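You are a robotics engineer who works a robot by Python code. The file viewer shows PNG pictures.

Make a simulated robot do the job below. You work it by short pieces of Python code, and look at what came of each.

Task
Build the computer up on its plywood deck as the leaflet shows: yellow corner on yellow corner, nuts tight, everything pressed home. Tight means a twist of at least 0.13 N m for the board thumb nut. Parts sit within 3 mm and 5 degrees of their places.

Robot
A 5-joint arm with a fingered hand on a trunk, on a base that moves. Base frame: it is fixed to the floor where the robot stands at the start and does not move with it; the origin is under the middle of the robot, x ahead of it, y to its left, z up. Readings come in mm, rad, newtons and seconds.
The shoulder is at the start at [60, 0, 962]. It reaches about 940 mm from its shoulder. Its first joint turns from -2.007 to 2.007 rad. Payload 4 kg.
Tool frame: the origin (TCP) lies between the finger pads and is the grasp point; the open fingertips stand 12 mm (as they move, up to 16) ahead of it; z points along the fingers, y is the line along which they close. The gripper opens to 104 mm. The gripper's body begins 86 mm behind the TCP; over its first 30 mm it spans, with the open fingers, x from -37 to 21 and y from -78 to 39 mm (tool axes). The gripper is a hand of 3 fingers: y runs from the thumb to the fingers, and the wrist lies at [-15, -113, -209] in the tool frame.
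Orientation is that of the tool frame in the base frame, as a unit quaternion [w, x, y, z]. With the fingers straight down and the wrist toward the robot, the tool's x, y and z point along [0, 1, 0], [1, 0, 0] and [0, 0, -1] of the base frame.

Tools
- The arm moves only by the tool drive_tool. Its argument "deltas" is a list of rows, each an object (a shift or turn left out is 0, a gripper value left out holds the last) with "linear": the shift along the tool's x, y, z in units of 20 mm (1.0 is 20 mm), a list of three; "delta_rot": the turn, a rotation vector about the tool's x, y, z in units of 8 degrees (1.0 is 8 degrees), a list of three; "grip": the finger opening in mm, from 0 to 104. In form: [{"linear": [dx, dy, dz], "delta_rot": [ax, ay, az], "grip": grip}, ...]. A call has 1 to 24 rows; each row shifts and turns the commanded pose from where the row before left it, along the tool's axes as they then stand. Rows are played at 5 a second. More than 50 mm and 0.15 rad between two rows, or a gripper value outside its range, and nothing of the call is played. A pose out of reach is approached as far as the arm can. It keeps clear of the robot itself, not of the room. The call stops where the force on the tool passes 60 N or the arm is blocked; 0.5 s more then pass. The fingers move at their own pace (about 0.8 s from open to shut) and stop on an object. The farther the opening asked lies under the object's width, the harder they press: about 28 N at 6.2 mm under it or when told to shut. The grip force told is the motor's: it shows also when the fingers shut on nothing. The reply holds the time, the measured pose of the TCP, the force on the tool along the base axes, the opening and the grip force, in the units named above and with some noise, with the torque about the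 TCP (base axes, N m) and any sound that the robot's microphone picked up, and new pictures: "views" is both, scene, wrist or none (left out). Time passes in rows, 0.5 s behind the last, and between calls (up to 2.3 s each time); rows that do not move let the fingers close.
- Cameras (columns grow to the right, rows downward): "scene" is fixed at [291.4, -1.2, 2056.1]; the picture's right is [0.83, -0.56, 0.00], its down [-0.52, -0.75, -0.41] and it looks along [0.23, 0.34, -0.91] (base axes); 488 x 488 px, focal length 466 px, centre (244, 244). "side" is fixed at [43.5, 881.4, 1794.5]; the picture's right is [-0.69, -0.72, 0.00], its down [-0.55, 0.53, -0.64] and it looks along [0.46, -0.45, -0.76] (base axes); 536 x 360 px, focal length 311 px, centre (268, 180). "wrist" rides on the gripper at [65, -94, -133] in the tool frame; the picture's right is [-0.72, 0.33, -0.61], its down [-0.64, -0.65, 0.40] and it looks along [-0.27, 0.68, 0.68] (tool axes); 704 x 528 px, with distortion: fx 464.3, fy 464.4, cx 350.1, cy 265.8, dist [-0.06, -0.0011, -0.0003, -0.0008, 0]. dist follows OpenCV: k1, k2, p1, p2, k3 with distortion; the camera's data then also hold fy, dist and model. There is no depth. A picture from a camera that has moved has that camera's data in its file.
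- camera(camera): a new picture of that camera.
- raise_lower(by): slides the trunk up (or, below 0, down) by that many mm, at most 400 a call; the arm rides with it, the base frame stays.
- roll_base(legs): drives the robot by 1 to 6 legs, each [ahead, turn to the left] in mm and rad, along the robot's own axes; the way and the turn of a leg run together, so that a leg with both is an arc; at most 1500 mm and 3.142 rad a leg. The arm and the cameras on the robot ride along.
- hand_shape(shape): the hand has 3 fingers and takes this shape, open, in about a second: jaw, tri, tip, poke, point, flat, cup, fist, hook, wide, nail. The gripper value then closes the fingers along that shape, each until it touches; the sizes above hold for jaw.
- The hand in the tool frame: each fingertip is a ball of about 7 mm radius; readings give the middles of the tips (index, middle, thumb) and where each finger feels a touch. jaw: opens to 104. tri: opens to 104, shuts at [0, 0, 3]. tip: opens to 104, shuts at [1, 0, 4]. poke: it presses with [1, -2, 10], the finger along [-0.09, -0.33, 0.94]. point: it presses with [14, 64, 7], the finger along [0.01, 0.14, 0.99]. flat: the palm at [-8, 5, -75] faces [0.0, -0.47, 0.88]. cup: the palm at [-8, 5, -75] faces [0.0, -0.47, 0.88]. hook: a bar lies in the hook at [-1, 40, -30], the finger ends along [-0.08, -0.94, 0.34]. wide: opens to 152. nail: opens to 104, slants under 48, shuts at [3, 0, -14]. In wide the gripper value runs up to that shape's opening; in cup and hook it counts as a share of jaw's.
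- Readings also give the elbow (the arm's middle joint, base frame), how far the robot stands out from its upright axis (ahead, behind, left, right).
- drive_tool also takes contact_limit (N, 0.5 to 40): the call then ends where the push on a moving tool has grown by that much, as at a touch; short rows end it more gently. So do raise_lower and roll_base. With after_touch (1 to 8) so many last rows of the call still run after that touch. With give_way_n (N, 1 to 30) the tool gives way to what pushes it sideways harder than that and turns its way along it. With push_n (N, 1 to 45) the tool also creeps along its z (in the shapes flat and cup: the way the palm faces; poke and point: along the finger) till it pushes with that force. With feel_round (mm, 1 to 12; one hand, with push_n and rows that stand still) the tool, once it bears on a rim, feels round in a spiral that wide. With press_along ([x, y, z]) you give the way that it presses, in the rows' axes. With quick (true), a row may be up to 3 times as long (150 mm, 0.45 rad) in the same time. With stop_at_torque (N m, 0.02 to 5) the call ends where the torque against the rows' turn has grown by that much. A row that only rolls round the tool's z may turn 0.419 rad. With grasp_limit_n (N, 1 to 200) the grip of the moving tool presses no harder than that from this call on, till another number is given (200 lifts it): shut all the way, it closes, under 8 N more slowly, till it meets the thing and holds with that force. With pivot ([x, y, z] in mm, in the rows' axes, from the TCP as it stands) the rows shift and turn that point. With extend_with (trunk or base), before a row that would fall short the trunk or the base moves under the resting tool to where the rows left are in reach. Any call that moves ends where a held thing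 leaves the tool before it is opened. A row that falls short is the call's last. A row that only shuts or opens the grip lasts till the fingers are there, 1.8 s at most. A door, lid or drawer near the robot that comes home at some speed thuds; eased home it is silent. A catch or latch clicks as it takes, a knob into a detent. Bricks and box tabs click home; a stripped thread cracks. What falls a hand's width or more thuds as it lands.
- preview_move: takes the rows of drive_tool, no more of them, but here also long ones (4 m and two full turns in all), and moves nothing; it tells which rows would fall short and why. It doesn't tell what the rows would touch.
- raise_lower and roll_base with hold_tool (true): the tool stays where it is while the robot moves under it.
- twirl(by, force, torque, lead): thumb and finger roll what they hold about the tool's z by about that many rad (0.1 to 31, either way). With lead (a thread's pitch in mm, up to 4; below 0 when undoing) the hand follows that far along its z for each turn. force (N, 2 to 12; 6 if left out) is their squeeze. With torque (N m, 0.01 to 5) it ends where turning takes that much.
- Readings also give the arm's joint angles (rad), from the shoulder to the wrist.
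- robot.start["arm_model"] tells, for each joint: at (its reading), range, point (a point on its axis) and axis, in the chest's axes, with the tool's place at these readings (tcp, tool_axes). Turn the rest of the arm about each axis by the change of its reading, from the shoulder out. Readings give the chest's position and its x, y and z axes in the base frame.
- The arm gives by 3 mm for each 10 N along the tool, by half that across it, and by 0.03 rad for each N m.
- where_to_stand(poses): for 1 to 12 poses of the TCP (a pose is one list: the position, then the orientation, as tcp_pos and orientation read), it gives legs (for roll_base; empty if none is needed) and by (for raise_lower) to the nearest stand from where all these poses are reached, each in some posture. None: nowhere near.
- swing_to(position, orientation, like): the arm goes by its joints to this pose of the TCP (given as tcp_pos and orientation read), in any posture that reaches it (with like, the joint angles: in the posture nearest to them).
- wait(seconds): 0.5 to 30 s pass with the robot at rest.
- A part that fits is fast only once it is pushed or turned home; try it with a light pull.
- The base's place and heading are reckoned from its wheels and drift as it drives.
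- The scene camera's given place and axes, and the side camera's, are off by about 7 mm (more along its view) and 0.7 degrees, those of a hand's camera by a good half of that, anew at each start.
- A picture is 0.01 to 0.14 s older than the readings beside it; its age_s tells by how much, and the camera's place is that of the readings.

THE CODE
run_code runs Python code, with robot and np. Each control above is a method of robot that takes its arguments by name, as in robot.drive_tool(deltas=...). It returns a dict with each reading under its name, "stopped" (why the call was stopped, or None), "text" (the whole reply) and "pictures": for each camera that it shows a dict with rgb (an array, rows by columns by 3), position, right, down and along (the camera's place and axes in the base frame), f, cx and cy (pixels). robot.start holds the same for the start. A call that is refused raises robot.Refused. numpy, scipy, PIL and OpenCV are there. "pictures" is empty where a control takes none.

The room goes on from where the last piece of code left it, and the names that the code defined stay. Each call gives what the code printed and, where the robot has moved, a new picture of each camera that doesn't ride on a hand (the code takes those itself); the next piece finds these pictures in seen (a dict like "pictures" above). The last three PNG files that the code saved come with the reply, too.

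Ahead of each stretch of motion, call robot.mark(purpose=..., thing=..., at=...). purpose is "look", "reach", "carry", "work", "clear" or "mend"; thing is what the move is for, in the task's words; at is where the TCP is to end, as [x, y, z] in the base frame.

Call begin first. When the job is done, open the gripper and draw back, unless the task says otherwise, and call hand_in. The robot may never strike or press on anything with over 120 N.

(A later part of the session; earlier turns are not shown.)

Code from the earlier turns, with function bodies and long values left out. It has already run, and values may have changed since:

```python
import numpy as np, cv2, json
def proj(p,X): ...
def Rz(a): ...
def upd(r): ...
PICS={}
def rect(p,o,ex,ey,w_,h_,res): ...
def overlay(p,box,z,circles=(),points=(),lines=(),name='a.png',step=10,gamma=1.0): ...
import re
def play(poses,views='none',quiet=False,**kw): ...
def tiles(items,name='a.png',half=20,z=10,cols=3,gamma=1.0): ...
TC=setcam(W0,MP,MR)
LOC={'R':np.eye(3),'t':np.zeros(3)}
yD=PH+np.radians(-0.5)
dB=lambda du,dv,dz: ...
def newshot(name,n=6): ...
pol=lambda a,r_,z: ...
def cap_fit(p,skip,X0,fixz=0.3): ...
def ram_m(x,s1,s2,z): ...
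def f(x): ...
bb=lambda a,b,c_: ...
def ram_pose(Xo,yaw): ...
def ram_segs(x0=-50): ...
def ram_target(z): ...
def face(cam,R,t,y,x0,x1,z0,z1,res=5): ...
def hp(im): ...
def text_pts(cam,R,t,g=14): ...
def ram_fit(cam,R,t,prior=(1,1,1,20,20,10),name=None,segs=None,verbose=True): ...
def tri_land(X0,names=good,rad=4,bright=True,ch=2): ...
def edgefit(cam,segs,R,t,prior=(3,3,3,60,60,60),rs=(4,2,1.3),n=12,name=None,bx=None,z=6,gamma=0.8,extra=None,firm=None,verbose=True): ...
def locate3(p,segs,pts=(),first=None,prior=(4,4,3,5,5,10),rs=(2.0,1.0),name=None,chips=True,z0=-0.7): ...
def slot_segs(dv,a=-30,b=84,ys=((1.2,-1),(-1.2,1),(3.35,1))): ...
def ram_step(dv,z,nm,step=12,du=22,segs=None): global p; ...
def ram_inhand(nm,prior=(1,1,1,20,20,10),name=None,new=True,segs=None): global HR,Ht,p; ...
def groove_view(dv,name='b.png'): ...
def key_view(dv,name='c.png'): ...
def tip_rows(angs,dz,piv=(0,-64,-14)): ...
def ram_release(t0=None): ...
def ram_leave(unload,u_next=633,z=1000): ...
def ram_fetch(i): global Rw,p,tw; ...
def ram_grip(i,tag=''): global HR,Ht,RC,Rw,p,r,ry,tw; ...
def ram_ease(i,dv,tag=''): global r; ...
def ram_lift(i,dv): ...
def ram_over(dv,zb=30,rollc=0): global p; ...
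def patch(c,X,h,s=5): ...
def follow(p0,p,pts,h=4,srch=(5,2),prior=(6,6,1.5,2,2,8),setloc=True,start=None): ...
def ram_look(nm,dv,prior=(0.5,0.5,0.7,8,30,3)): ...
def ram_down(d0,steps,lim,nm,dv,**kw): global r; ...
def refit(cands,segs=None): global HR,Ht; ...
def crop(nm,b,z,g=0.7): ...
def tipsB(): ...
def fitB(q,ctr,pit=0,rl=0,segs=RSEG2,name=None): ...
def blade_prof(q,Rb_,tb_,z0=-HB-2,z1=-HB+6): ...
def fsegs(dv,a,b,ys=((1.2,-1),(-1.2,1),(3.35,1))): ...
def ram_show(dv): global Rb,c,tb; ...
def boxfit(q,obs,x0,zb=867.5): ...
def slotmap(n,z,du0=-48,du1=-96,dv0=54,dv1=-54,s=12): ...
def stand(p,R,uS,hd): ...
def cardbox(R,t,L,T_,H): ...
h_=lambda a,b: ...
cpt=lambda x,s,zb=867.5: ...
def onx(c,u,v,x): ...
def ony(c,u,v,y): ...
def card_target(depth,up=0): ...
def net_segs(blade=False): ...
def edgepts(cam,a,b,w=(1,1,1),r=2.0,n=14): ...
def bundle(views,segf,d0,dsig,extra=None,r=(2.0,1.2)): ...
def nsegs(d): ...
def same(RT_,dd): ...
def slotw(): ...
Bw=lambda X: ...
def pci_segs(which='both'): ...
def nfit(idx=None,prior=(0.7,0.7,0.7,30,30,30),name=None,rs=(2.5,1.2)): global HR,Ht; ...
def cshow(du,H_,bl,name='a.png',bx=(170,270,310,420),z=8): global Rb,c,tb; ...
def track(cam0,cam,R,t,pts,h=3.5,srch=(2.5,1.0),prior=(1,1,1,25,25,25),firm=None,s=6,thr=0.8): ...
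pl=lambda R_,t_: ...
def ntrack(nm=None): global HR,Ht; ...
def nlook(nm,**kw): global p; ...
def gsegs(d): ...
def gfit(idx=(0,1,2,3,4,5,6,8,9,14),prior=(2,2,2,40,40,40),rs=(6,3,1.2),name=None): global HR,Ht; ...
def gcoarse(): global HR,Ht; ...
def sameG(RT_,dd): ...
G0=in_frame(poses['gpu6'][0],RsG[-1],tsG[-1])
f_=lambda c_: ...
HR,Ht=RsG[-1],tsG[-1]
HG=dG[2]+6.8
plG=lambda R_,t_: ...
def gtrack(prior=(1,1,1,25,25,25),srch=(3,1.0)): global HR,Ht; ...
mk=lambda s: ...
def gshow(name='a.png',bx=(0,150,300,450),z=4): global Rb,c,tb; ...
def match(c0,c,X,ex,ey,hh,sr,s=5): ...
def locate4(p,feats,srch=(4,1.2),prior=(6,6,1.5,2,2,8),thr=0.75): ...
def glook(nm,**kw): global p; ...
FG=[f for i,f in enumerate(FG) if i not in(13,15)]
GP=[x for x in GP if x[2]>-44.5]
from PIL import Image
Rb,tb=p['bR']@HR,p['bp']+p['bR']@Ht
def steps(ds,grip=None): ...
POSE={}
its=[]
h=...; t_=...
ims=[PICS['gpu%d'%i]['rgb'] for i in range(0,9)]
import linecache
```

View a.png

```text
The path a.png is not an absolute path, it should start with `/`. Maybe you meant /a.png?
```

```python
import os
Image.fromarray(np.vstack([np.hstack(ims[i:i+3]) for i in (0,3,6)])).resize((1584,1188),Image.LANCZOS).save('c.png')
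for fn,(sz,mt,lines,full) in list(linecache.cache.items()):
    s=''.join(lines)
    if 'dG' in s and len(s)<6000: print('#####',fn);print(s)
```

```text
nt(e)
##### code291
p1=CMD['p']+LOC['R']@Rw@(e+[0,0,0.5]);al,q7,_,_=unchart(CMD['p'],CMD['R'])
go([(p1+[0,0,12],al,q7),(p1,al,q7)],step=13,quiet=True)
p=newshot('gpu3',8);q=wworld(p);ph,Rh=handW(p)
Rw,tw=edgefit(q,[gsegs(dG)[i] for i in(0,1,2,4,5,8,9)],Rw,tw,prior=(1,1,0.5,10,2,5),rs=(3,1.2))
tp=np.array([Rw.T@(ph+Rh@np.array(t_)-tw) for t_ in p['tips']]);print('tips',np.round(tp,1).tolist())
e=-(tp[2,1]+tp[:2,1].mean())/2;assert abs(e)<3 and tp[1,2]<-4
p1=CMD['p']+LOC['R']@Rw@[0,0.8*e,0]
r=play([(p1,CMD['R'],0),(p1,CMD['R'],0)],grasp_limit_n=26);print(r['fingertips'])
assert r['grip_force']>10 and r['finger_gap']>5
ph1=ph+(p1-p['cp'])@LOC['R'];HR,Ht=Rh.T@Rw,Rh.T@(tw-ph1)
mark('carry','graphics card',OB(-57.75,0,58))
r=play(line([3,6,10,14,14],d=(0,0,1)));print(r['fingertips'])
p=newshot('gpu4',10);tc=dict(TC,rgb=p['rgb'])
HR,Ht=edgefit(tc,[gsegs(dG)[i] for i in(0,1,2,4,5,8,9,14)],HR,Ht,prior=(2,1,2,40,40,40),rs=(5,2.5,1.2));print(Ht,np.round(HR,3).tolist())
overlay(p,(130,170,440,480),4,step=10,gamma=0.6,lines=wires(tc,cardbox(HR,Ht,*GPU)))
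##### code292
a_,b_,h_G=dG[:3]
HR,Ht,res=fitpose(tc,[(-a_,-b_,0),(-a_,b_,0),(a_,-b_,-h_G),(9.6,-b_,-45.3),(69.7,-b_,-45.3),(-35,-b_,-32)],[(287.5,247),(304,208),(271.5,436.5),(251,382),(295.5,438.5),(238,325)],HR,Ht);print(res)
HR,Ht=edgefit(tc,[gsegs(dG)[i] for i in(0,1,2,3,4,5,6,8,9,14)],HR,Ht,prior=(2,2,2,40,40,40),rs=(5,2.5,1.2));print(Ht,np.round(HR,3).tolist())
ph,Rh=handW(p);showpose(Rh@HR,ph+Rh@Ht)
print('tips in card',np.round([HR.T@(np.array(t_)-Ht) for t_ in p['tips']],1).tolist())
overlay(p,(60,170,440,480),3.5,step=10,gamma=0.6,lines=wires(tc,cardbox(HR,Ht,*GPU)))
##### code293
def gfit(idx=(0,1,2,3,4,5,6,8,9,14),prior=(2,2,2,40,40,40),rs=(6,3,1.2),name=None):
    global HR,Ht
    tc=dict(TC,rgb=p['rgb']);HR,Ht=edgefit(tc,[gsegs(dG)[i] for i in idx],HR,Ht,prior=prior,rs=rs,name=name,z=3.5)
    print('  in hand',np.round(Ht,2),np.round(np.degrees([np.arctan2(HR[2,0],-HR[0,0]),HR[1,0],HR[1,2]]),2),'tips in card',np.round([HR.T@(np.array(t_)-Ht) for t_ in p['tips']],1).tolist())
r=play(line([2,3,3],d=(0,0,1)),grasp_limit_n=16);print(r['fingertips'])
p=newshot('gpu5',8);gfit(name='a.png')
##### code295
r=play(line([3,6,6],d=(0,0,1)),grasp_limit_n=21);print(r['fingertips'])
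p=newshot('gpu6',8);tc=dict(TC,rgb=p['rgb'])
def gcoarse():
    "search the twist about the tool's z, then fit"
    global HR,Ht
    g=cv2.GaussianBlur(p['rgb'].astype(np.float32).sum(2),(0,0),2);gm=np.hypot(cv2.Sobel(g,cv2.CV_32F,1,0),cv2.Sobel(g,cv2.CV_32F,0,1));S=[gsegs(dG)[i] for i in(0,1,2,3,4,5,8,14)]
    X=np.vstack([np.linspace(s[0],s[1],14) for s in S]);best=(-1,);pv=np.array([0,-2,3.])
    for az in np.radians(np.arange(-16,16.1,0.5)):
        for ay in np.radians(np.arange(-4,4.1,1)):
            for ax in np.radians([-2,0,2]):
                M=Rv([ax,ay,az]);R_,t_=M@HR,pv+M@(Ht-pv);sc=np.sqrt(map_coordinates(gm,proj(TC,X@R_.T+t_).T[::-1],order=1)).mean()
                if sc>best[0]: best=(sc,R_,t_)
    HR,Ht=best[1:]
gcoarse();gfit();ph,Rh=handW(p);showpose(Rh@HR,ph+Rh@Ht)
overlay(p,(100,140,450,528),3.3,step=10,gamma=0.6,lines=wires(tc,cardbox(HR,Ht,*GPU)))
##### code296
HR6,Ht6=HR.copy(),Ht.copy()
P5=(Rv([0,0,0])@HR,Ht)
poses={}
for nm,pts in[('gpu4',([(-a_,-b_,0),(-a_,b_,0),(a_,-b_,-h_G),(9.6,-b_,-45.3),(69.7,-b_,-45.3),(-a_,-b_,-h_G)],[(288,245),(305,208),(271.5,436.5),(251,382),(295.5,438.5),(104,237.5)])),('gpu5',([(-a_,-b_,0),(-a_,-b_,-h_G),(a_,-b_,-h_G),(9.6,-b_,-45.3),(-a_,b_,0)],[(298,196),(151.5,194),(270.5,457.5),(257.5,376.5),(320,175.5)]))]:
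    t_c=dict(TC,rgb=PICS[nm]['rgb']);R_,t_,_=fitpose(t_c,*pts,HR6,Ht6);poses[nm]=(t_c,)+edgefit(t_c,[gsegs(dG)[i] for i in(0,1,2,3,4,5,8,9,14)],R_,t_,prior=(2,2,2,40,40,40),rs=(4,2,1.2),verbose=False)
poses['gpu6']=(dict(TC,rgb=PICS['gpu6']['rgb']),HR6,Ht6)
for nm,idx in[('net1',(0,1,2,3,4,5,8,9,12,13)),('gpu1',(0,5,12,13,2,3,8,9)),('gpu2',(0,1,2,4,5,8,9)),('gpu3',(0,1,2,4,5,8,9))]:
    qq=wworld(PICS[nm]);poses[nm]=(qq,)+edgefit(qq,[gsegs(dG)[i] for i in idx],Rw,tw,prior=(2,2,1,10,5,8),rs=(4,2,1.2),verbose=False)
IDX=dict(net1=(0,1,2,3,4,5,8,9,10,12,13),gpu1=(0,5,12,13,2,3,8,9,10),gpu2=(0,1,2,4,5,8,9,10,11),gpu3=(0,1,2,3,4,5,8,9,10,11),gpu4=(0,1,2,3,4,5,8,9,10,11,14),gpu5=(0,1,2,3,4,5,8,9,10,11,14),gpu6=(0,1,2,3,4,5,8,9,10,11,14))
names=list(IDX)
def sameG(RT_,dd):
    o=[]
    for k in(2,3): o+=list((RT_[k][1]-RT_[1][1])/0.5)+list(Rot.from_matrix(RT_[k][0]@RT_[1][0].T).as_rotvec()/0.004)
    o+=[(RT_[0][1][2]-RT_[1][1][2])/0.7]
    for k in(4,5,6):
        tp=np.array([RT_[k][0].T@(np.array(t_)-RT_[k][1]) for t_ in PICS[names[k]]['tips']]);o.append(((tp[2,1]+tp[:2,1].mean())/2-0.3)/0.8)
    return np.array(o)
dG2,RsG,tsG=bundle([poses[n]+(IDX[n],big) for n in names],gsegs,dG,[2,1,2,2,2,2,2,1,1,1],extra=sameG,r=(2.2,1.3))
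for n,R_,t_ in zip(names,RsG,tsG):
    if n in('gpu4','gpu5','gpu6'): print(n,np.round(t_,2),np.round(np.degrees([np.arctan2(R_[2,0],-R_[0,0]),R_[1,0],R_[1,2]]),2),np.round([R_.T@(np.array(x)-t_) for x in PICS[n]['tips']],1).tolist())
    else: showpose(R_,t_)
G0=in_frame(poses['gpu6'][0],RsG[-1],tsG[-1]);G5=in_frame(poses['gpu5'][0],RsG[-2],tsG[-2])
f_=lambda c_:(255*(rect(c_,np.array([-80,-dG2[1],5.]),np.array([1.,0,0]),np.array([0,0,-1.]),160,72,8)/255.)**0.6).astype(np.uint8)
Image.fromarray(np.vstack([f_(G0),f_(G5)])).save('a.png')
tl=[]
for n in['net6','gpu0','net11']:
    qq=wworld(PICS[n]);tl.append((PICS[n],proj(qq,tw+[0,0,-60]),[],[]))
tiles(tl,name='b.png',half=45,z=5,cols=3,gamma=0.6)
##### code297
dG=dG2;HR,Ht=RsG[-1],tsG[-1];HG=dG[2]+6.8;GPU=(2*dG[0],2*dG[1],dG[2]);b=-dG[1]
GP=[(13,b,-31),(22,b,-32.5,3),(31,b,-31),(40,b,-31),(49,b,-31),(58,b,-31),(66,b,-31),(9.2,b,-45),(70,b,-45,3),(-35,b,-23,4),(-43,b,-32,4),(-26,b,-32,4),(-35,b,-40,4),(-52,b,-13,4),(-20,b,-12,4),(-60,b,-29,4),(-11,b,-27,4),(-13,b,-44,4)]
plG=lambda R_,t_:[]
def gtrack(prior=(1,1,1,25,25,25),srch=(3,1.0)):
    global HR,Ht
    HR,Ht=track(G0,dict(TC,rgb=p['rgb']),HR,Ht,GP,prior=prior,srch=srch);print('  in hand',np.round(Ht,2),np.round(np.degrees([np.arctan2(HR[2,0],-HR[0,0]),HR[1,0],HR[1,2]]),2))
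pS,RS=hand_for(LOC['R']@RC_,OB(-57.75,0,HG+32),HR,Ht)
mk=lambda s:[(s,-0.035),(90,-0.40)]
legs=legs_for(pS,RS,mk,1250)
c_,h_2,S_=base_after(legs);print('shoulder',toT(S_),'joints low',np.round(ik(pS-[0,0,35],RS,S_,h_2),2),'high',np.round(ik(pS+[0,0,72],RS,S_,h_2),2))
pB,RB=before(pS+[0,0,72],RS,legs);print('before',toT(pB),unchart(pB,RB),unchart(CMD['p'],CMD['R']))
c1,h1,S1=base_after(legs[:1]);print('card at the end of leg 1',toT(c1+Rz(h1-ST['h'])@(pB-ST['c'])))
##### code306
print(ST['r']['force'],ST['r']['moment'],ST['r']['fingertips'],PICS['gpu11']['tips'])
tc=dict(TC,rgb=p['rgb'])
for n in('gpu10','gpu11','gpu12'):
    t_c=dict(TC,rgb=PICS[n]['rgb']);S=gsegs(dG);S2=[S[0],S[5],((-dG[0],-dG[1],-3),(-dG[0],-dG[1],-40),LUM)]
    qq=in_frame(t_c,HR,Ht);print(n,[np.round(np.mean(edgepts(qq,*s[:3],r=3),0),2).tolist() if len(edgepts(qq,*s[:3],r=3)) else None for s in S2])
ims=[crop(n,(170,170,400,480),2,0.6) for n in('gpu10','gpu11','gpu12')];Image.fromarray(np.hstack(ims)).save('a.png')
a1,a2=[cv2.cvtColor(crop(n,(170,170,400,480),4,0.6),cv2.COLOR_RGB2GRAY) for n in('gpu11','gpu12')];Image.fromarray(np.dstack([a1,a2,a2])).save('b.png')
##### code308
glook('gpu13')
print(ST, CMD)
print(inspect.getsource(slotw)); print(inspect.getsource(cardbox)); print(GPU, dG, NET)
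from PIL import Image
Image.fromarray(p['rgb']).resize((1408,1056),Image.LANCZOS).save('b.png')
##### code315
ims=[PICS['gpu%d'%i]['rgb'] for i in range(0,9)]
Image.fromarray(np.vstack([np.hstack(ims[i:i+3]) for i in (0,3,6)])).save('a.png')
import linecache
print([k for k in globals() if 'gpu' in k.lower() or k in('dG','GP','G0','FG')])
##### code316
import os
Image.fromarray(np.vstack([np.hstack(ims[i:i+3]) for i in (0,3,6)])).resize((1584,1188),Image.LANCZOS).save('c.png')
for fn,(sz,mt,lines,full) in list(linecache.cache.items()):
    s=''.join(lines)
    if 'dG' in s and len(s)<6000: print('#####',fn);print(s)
at 861 s; pictures: c.png
```

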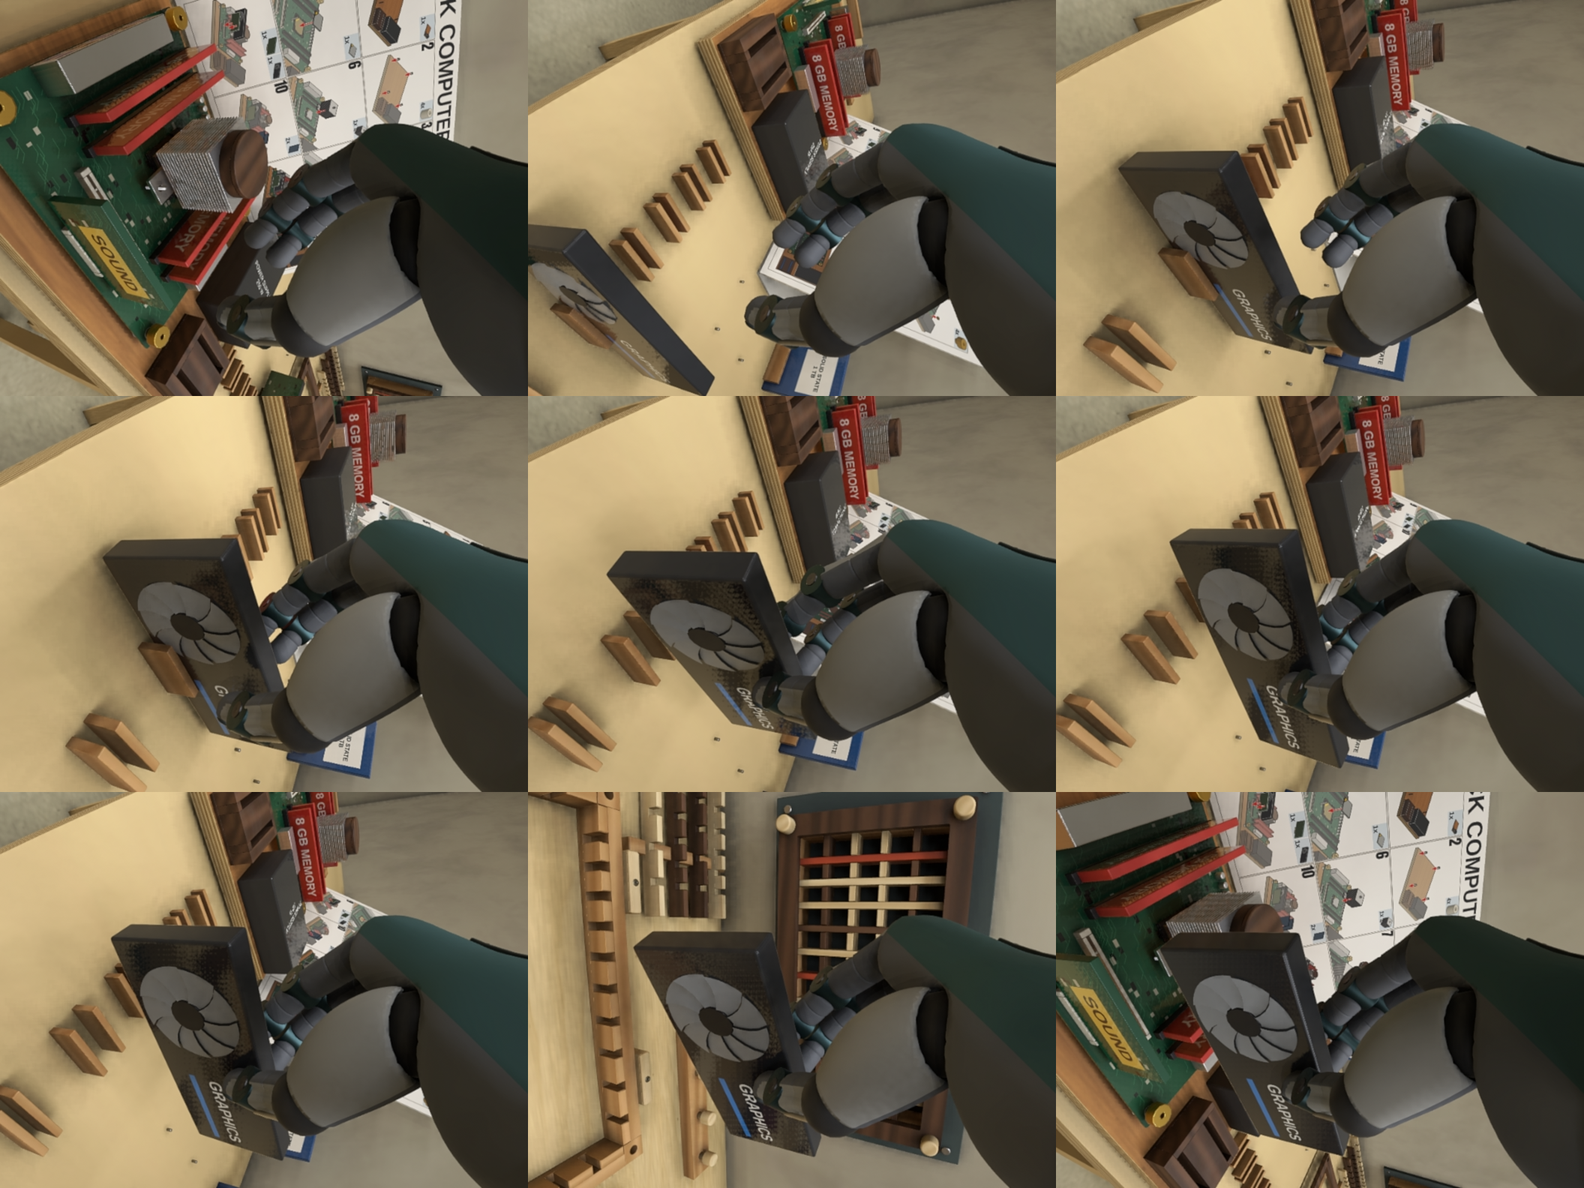

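```python
r=robot.wait(seconds=3);upd(r);print(r['text'])
W=LOC['R']@Rz(yD);print('board frame F',np.round(W.T@np.array(r['force']),2),'M',np.round(W.T@np.array(r['moment']),3))
p=newshot('gpu17',16);locate4(p,FG);gtrack();gshow(bx=(60,130,340,500),z=3.4)
cp=p['bcam']['position'];print('camera',cp)
for x in(-42.3,0,42.3):
    X=tb+Rb@[x,0,-HG];d=X-cp;print(x,np.round(d/-d[2],2),np.linalg.norm(d))
print('tips in card',np.round([HR.T@(np.array(t_)-Ht) for t_ in p['tips']],1).tolist())
```

```text
time_s: 863.6
tcp_pos: [525.9, 468.4, 962.6]
orientation: [0.249, 0.624, 0.711, -0.207]
force: [-0.9, 0.4, -1.9]
mean force: [-0.5, 0.79, -2.2]
moment: [0.05, 0.05, -0.02]
finger_gap: 9.6
grip_force: 20.6
shape: jaw
fingertips: [[6.1, 10.5, 4.8], [-11.9, 10.9, 4.4], [-0.1, -13.0, 1.5]]
touch: [[6.3, 6.0, 4.7], [-10.7, 6.1, 3.6], [-0.3, -8.4, 2.0]]
joint angles: [1.862, 0.176, 0.0, 1.948, 0.0, 0.119, -0.895]
elbow: [117.5, 732.3, 1290.2]
trunk travel left (down, up): [-475.0, 515.0]
robot x, y, heading: [20.8, 723.5, 1.327]
stands out: [286.0, 286.0, 326.0, 598.0]
chest position: [21.1, 722.7, 961.2]
chest axes: [[0.2435, 0.9699, 0.0], [-0.9699, 0.2435, 0.0001], [0.0001, -0.0001, 1.0]]
board frame F [-0.8  0.5 -1.9] M [ 0.1  0.  -0. ]
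  locate4: {0: 0.2, 1: 0.4, 2: 0.6, 3: 0.1, 4: 0.2, 5: 0.1, 6: 0.1, 7: 0.2, 8: 0.2, 9: 0.2, 10: 0.1, 11: 0.1, 12: 0.4, 14: 0.7} shift [ 0.  -0.  -0.3  0.4 -0.4 -0. ] hand [-56.5   1.4  66.6]
  track 15 of 16 res [0.09, 0.03, 0.1, 0.05, 0.06, 0.11, 0.1, 0.65, 0.07, 0.11, 1.17, 0.36, 0.11, 0.03, 0.91] sd [0.1 0.2 0.2 4.  1.  3. ]
  in hand [-7.2 -1.6 -4.6] [39.8 -1.8  0.6]
  top [-58.2  -1.6  74.6] rot du,dv,z [2.19, -0.36, 0.28] blade left,mid,right [[-57.98, 43.25, 9.35], [-57.76, 0.98, 7.74], [-57.55, -41.28, 6.12]]
camera [-157.2  133.6  131.2]
-42.3 [ 0.8 -0.7 -1. ] 181.1991045666108
0 [ 0.8 -1.1 -1. ] 206.62132527103827
42.3 [ 0.8 -1.4 -1. ] 236.91814750621967
tips in card [[-4.6, 12.2, -15.7], [9.0, 12.9, -3.8], [-1.2, -11.3, -9.4]]
at 864 s; pictures: scene, side, a.png
```

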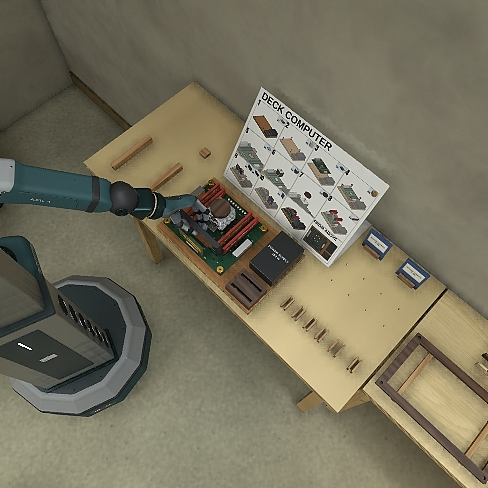

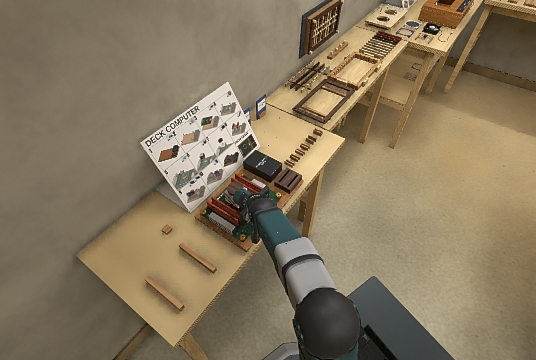

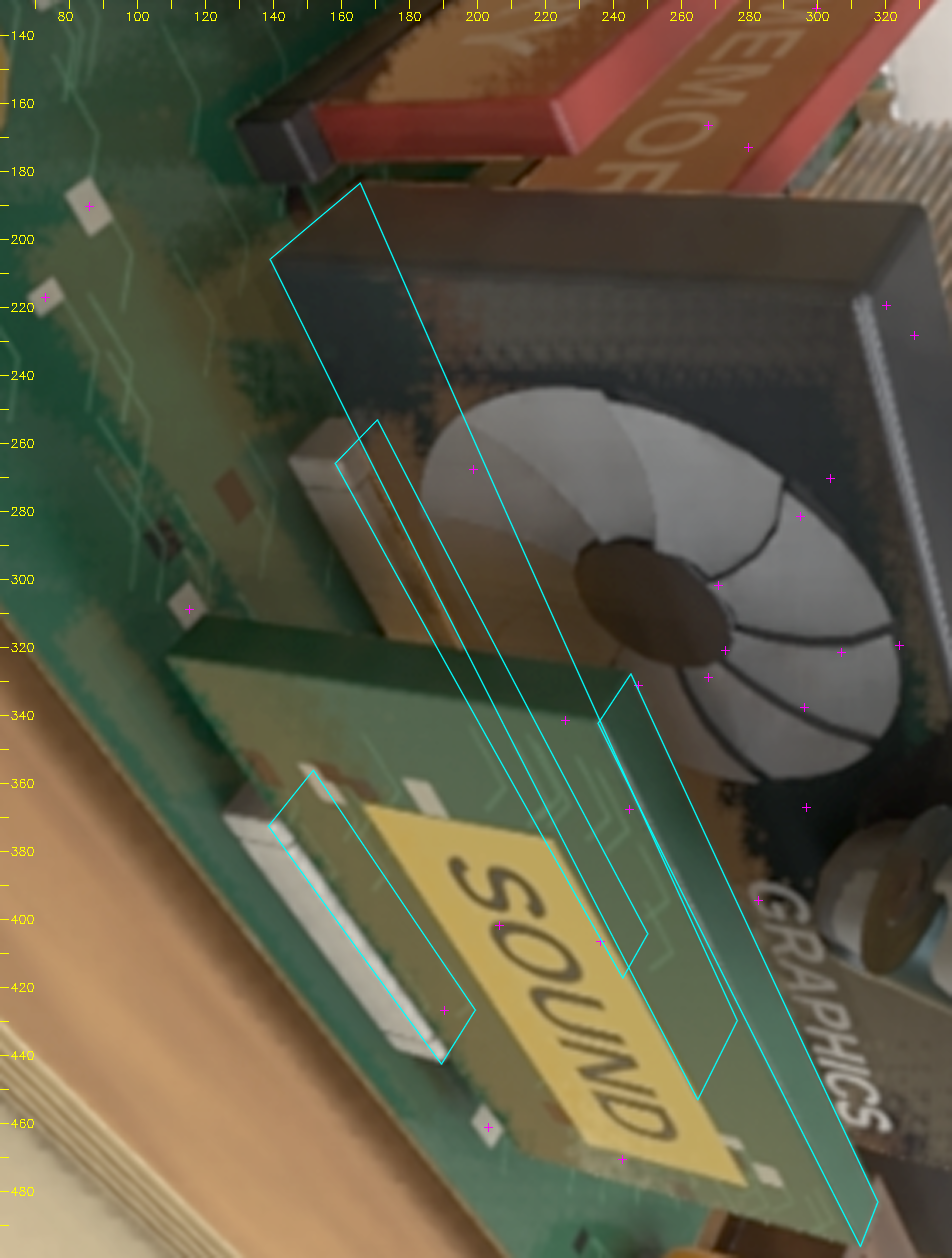

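```python
def feel(ds,n=5,**kw):
    r=play(steps(ds+[np.zeros(3)]*n),quiet=True,**kw)
    m=re.search(r'mean force: (\[.*?\])',r['text']);W=LOC['R']@Rz(yD)
    print('  F',[round(float(x),2) for x in W.T@np.array(eval(m.group(1)) if m else r['force'])],'mean' if m else 'single',re.findall(r'heard.*',r['text']),'gap',r['finger_gap'])
    return r
def gl(nm,n=12):
    global p
    p=newshot(nm,n);locate4(p,FG);gtrack();gtrack(srch=(1.0,));gshow(bx=(60,130,340,500),z=2.4)
r=feel([dB(0,0.6,0),dB(0,0.5,0)])
gl('gpu18')
```

```text
F [-0.28, 0.25, -1.48] mean [] gap 9.6
  locate4: {0: 0.2, 1: 0.2, 2: 0.8, 3: 0.1, 4: 0.2, 5: 0.1, 6: 0.1, 7: 0.1, 8: 0.2, 9: 0.2, 10: 0.1, 11: 0.2, 12: 0.3, 14: 0.8} shift [-0.1  0.6  0.6 -0.5 -0.1  2.5] hand [-56.9   2.3  67.3]
  track 15 of 16 res [0.13, 0.06, 0.11, 0.08, 0.2, 0.03, 0.17, 0.49, 0.12, 0.1, 0.66, 0.42, 0.11, 0.12, 0.69] sd [0.1 0.3 0.3 4.  1.  3.2]
  in hand [-7.1 -1.7 -4.8] [38.8 -1.7  0.3]
  track 15 of 16 res [0.16, 0.09, 0.14, 0.1, 0.11, 0.07, 0.15, 0.62, 0.33, 0.07, 0.63, 0.06, 0.37, 0.09, 0.83] sd [0.1 0.3 0.3 4.  1.1 3.1]
  in hand [-7.  -1.6 -4.9] [38.8 -1.7  0.7]
  top [-58.6  -0.4  75.5] rot du,dv,z [1.18, -0.36, 0.35] blade left,mid,right [[-58.44, 43.3, 9.42], [-58.17, 1.01, 8.55], [-57.91, -41.28, 7.68]]
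at 865 s; pictures: scene, side, a.png
```

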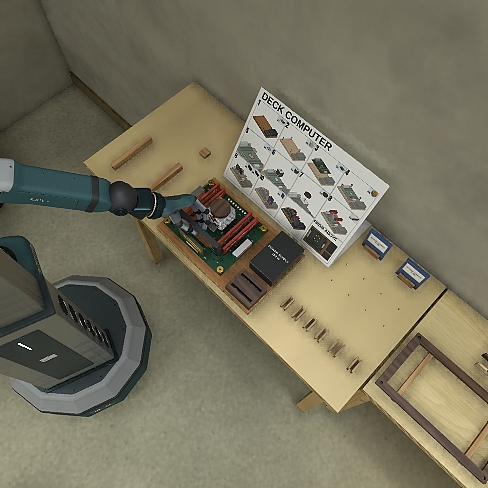

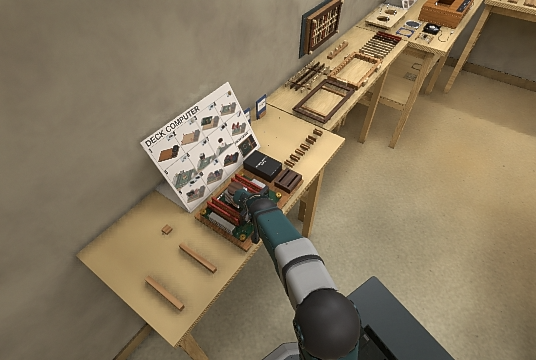

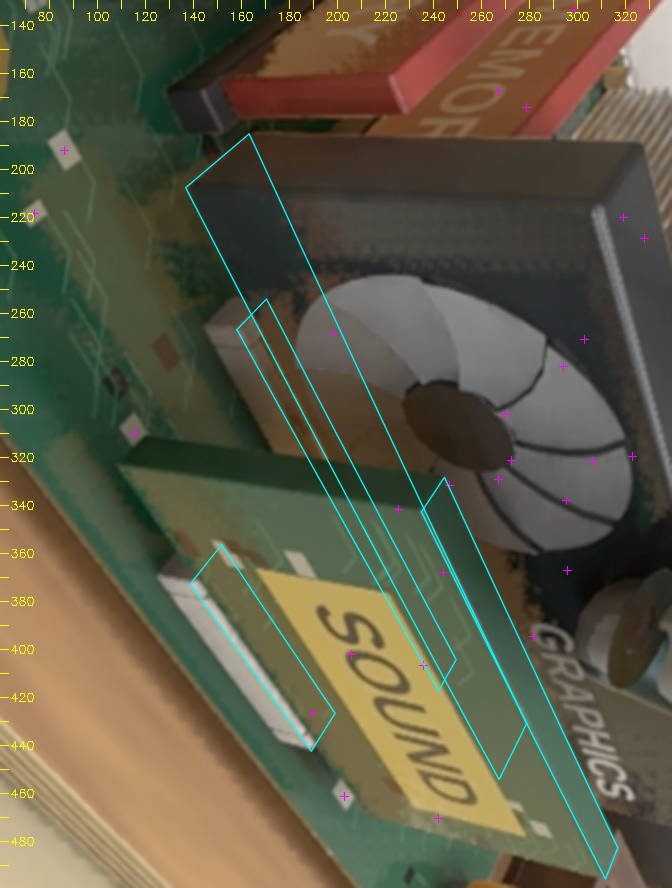

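```python
q=PICS['gpu17']
overlay(q,(120,150,200,225),11,step=5,gamma=0.55,name='a.png')
q=PICS['gpu10']
uv=proj(q['bcam'],np.array([-48,62,5.]));print(uv)
overlay(q,(int(uv[0])-45,int(uv[1])-40,int(uv[0])+45,int(uv[1])+40),10,step=5,gamma=0.55,name='b.png')
q=PICS['gpu0']
uv=proj(q['bcam'],np.array([-52,55,5.]));print(uv)
overlay(q,(int(uv[0])-55,int(uv[1])-50,int(uv[0])+55,int(uv[1])+50),8,step=5,gamma=0.55,name='c.png',points=[proj(q['bcam'],np.array([a,b,0.])) for a in(-64.7,-50.8) for b in(74,60)])
```

```text
[108.4 209. ]
[109.3 205.9]
at 865 s; pictures: a.png, b.png, c.png
```

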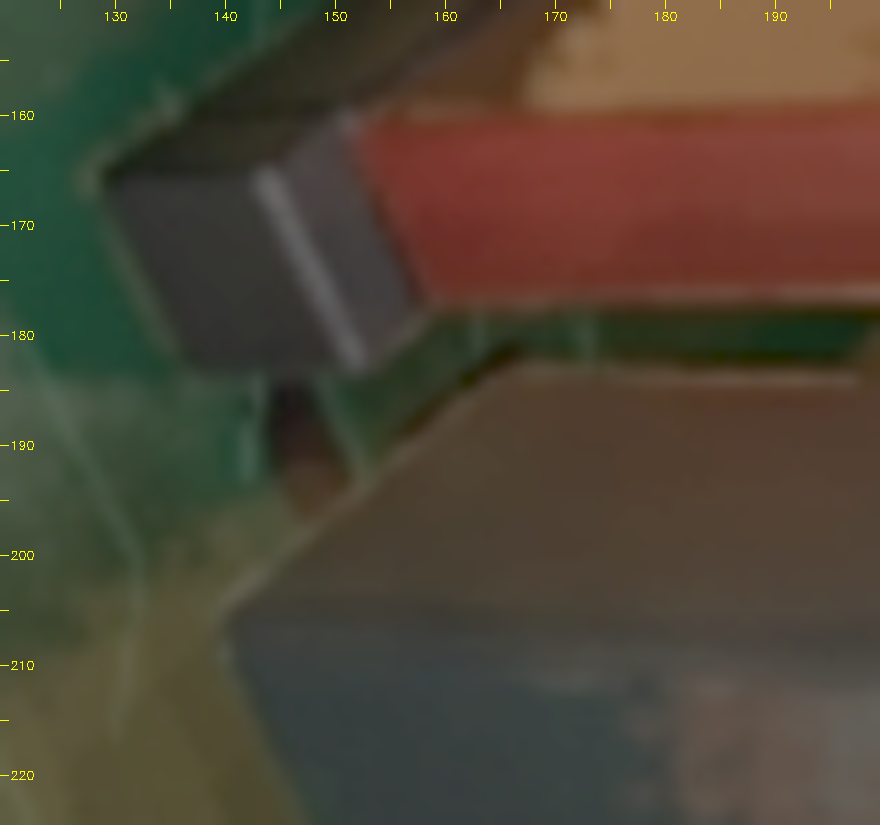

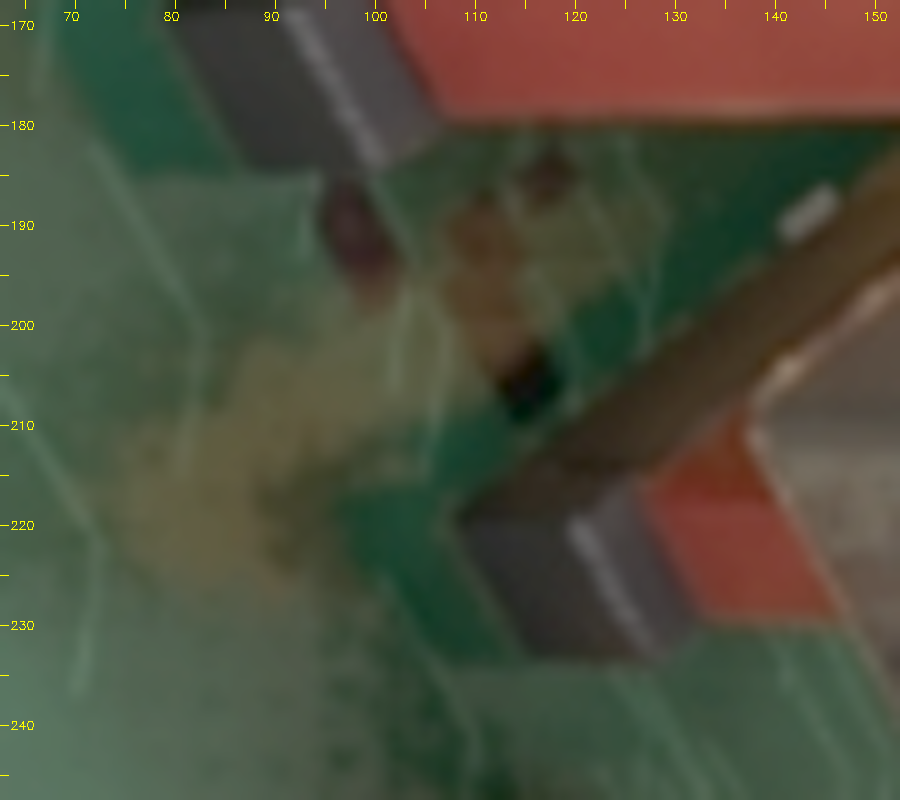

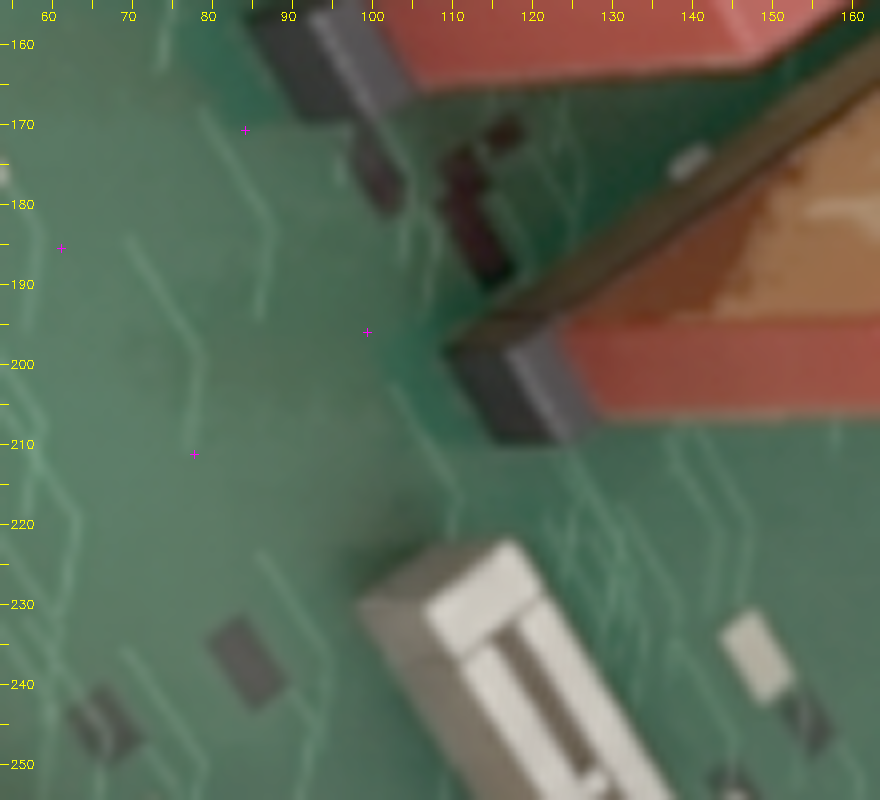

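```python
r=feel([dB(0,0.5,-0.3),dB(0,0.3,-0.7),dB(0,0,-0.8),dB(0,0,-0.7)],contact_limit=5)
gl('gpu19')
```

```text
F [0.05, -0.82, 2.34] mean [] gap 9.7
  locate4: {0: 0.2, 1: 0.3, 2: 0.4, 3: 0.1, 4: 0.2, 5: 0.0, 6: 0.1, 7: 0.1, 8: 0.2, 9: 0.1, 10: 0.1, 11: 0.1, 12: 0.3, 14: 0.8} shift [-0.5 -0.6 -0.2 -0.3  0.2 -2.6] hand [-57.1   3.1  66. ]
  track 15 of 16 res [0.15, 0.27, 0.11, 0.15, 0.04, 0.09, 0.14, 0.56, 0.42, 0.0, 1.26, 0.08, 0.31, 0.06, 0.3] sd [0.1 0.3 0.3 3.9 1.2 3.1]
  in hand [-7.2 -1.7 -5.1] [38.3 -1.7  0.5]
  track 15 of 16 res [0.13, 0.22, 0.09, 0.09, 0.07, 0.12, 0.16, 0.81, 0.13, 0.07, 1.14, 0.06, 0.18, 0.05, 0.44] sd [0.1 0.2 0.3 3.5 1.1 2.8]
  in hand [-7.3 -1.6 -5. ] [38.4 -1.8  0.5]
  top [-58.8   0.4  74.4] rot du,dv,z [0.69, -0.6, 0.3] blade left,mid,right [[-58.32, 43.46, 7.96], [-58.09, 1.16, 7.45], [-57.86, -41.13, 6.94]]
at 867 s; pictures: scene, side, a.png
```

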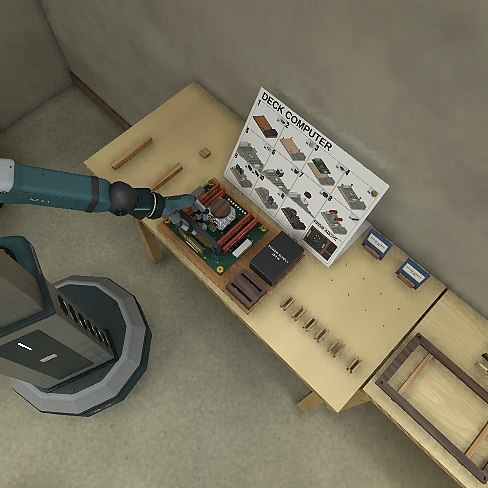

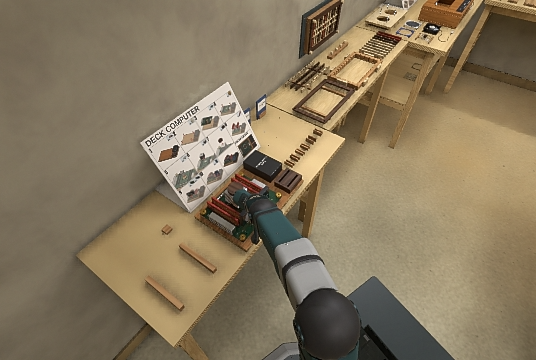

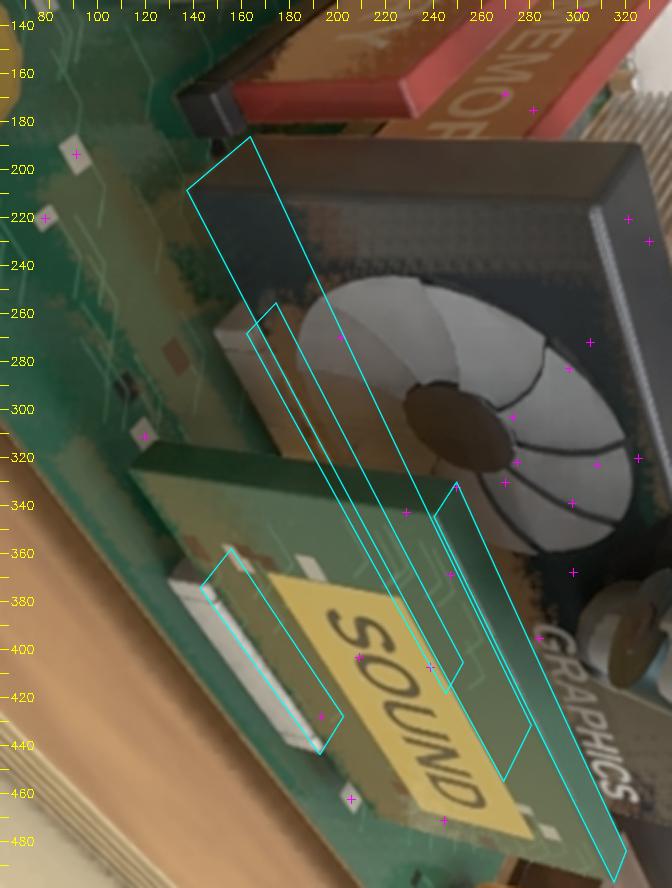

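```python
r=feel([dB(-0.05,0.03,-1.2)]*4,contact_limit=10)
gl('gpu20')
```

```text
F [-0.15, -1.29, 7.17] mean [] gap 9.7
  locate4: {0: 0.2, 1: 0.3, 2: 0.5, 3: 0.2, 4: 0.2, 5: 0.1, 6: 0.1, 7: 0.2, 8: 0.2, 9: 0.3, 10: 0.2, 11: 0.1, 12: 0.3, 14: 0.8} shift [-0.2  0.3 -0.3  0.1 -0.1 -0.4] hand [-56.9   2.4  64.3]
  track 13 of 16 res [0.25, 0.19, 0.07, 0.05, 0.08, 0.52, 0.47, 0.09, 0.98, 0.24, 0.2, 0.08, 0.22] sd [0.1 0.3 0.3 4.2 1.2 3.6]
  in hand [-7.7 -1.8 -5.5] [39.4 -1.7  0.6]
  track 13 of 16 res [0.24, 0.22, 0.07, 0.06, 0.09, 0.72, 0.31, 0.09, 0.76, 0.09, 0.39, 0.01, 0.25] sd [0.1 0.3 0.3 4.4 1.3 3.5]
  in hand [-7.8 -1.5 -5.1] [39.3 -1.8  0.8]
  top [-58.4  -0.7  73.1] rot du,dv,z [1.58, -0.34, 0.3] blade left,mid,right [[-58.27, 43.45, 7.32], [-58.04, 1.17, 6.16], [-57.82, -41.12, 4.99]]
at 869 s; pictures: scene, side, a.png
```

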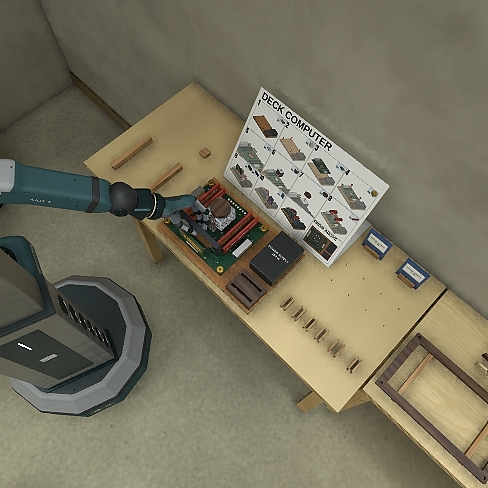

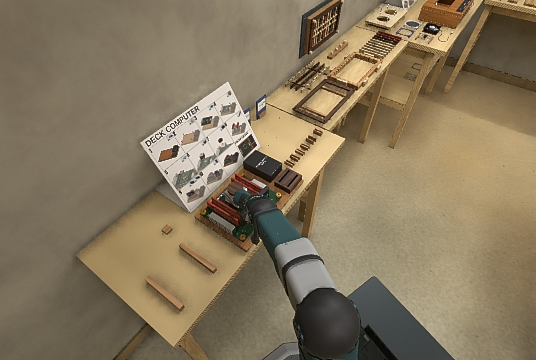

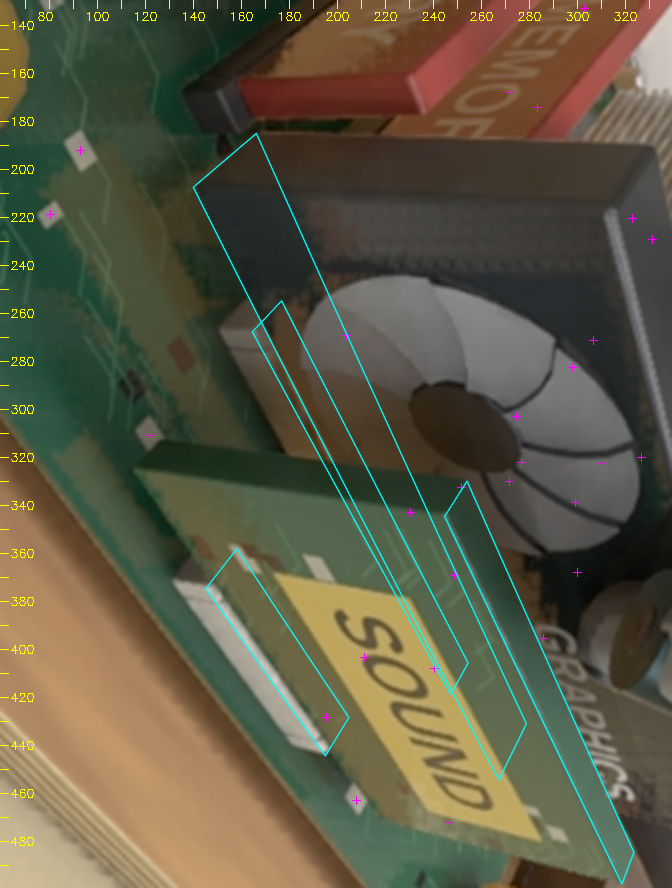

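```python
r=feel([dB(-0.15,0.15,-1.25)]*5,n=3,contact_limit=10)
gl('gpu21')
```

```text
time_s=870.8 | stopped=stopped in row 6: the force on the tool changed by as much as was asked; the commanded pose now lies on the row's line, as far along as the tool got | force=[0.7, -4.2, 3.9] | moment=[0.04, 0.03, -0.02] | finger_gap=9.7 | grip_force=20.9 | tcpT [604.4 364.8 959.5]
   > touch: [[6.1, 5.4, 2.9], [-11.4, 5.6, 4.3], [-0.8, -8.2, 1.8]]
   > stopped in row 6: the force on the tool changed by as much as was asked; the commanded pose now lies on the row's line, as far along as the tool got
   off cmd [5.1 1.4 5.9] [-0.001, -0.011, 0.0]
  F [0.27, -4.25, 3.9] single [] gap 9.7
  locate4: {0: 0.2, 1: 0.3, 2: 0.6, 3: 0.1, 4: 0.2, 5: 0.1, 6: 0.1, 7: 0.2, 8: 0.1, 9: 0.2, 10: 0.1, 11: 0.1, 12: 0.3, 14: 0.7} shift [-0.4 -0.7 -0.4  0.8 -0.3  0.3] hand [-56.6   2.   63.8]
  track 9 of 16 res [0.06, 0.57, 0.66, 0.29, 1.08, 0.09, 0.47, 0.22, 0.19] sd [0.1 0.4 0.4 4.9 1.7 4.4]
  in hand [-8.1 -1.4 -5. ] [40.5 -1.6  1.7]
  track 9 of 16 res [0.44, 0.86, 0.14, 0.12, 0.8, 0.07, 0.08, 0.65, 0.11] sd [0.1 0.2 0.3 3.6 2.1 3.9]
  in hand [-8.3 -1.4 -4.6] [40.5 -2.   1.2]
  top [-58.2  -1.8  72.5] rot du,dv,z [2.45, -0.37, 0.08] blade left,mid,right [[-57.85, 43.34, 7.42], [-57.78, 1.08, 5.61], [-57.71, -41.18, 3.8]]
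at 871 s; pictures: scene, side, a.png
```

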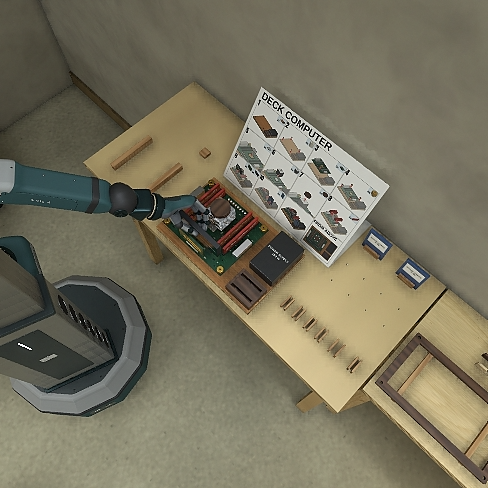

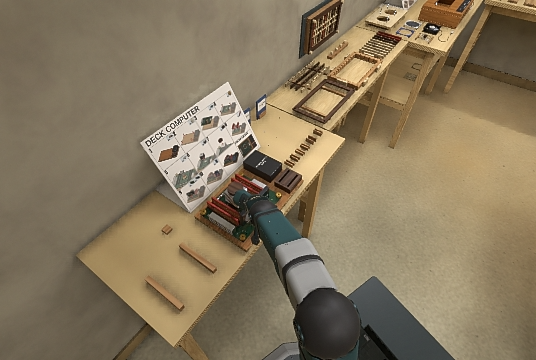

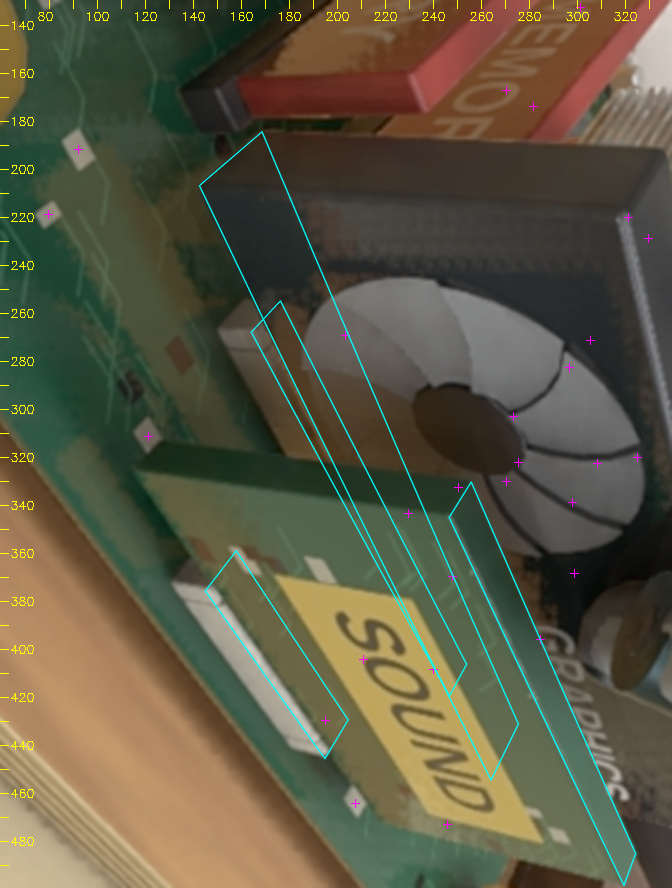

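```python
L=[k for k in PICS if 'bcam' in PICS[k] and (k.startswith('net') or k.startswith('gpu'))];print(L)
rows=[]
for k in ['net5','net6','gpu0','gpu8','gpu9','gpu10','gpu11']:
    if 'bcam' not in PICS[k]: continue
    c_=dict(PICS[k]['bcam'],rgb=PICS[k]['rgb']);d=np.array([-57.75,30,7])-c_['position'];print(k,np.round(d/-d[2],2),np.round(np.linalg.norm(d)))
    im=rect(c_,np.array([-50.,50,7]),np.array([0,-1.,0]),np.array([-1.,0,0]),100,15,13)
    im=(255*(im/255.)**0.7).astype(np.uint8).copy()
    for dv in(46.9,43,30.2,0,-43,-46.9): cv2.line(im,(int((50-dv)*13),0),(int((50-dv)*13),25),(255,0,255),1)
    for du in(-56.6,-58.9): cv2.line(im,(0,int((-50-du)*13)),(25,int((-50-du)*13)),(255,0,255),1)
    rows.append(im)
Image.fromarray(np.vstack(rows)).save('a.png')
```

```text
['net5', 'net6', 'net7', 'net8', 'net9', 'net10', 'net11', 'gpu0', 'gpu8', 'gpu9', 'gpu10', 'gpu11', 'gpu12', 'gpu13', 'gpu14', 'gpu15', 'gpu16', 'gpu17', 'gpu18', 'gpu19', 'gpu20', 'gpu21']
net5 [ 0.6 -0.5 -1. ] 271.0
net6 [ 1.  -0.8 -1. ] 210.0
gpu0 [ 0.6 -0.5 -1. ] 261.0
gpu8 [ 0.5 -0.4 -1. ] 266.0
gpu9 [ 0.5 -0.5 -1. ] 273.0
gpu10 [ 0.7 -0.7 -1. ] 211.0
gpu11 [ 0.8 -0.8 -1. ] 194.0
at 871 s; pictures: a.png
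```

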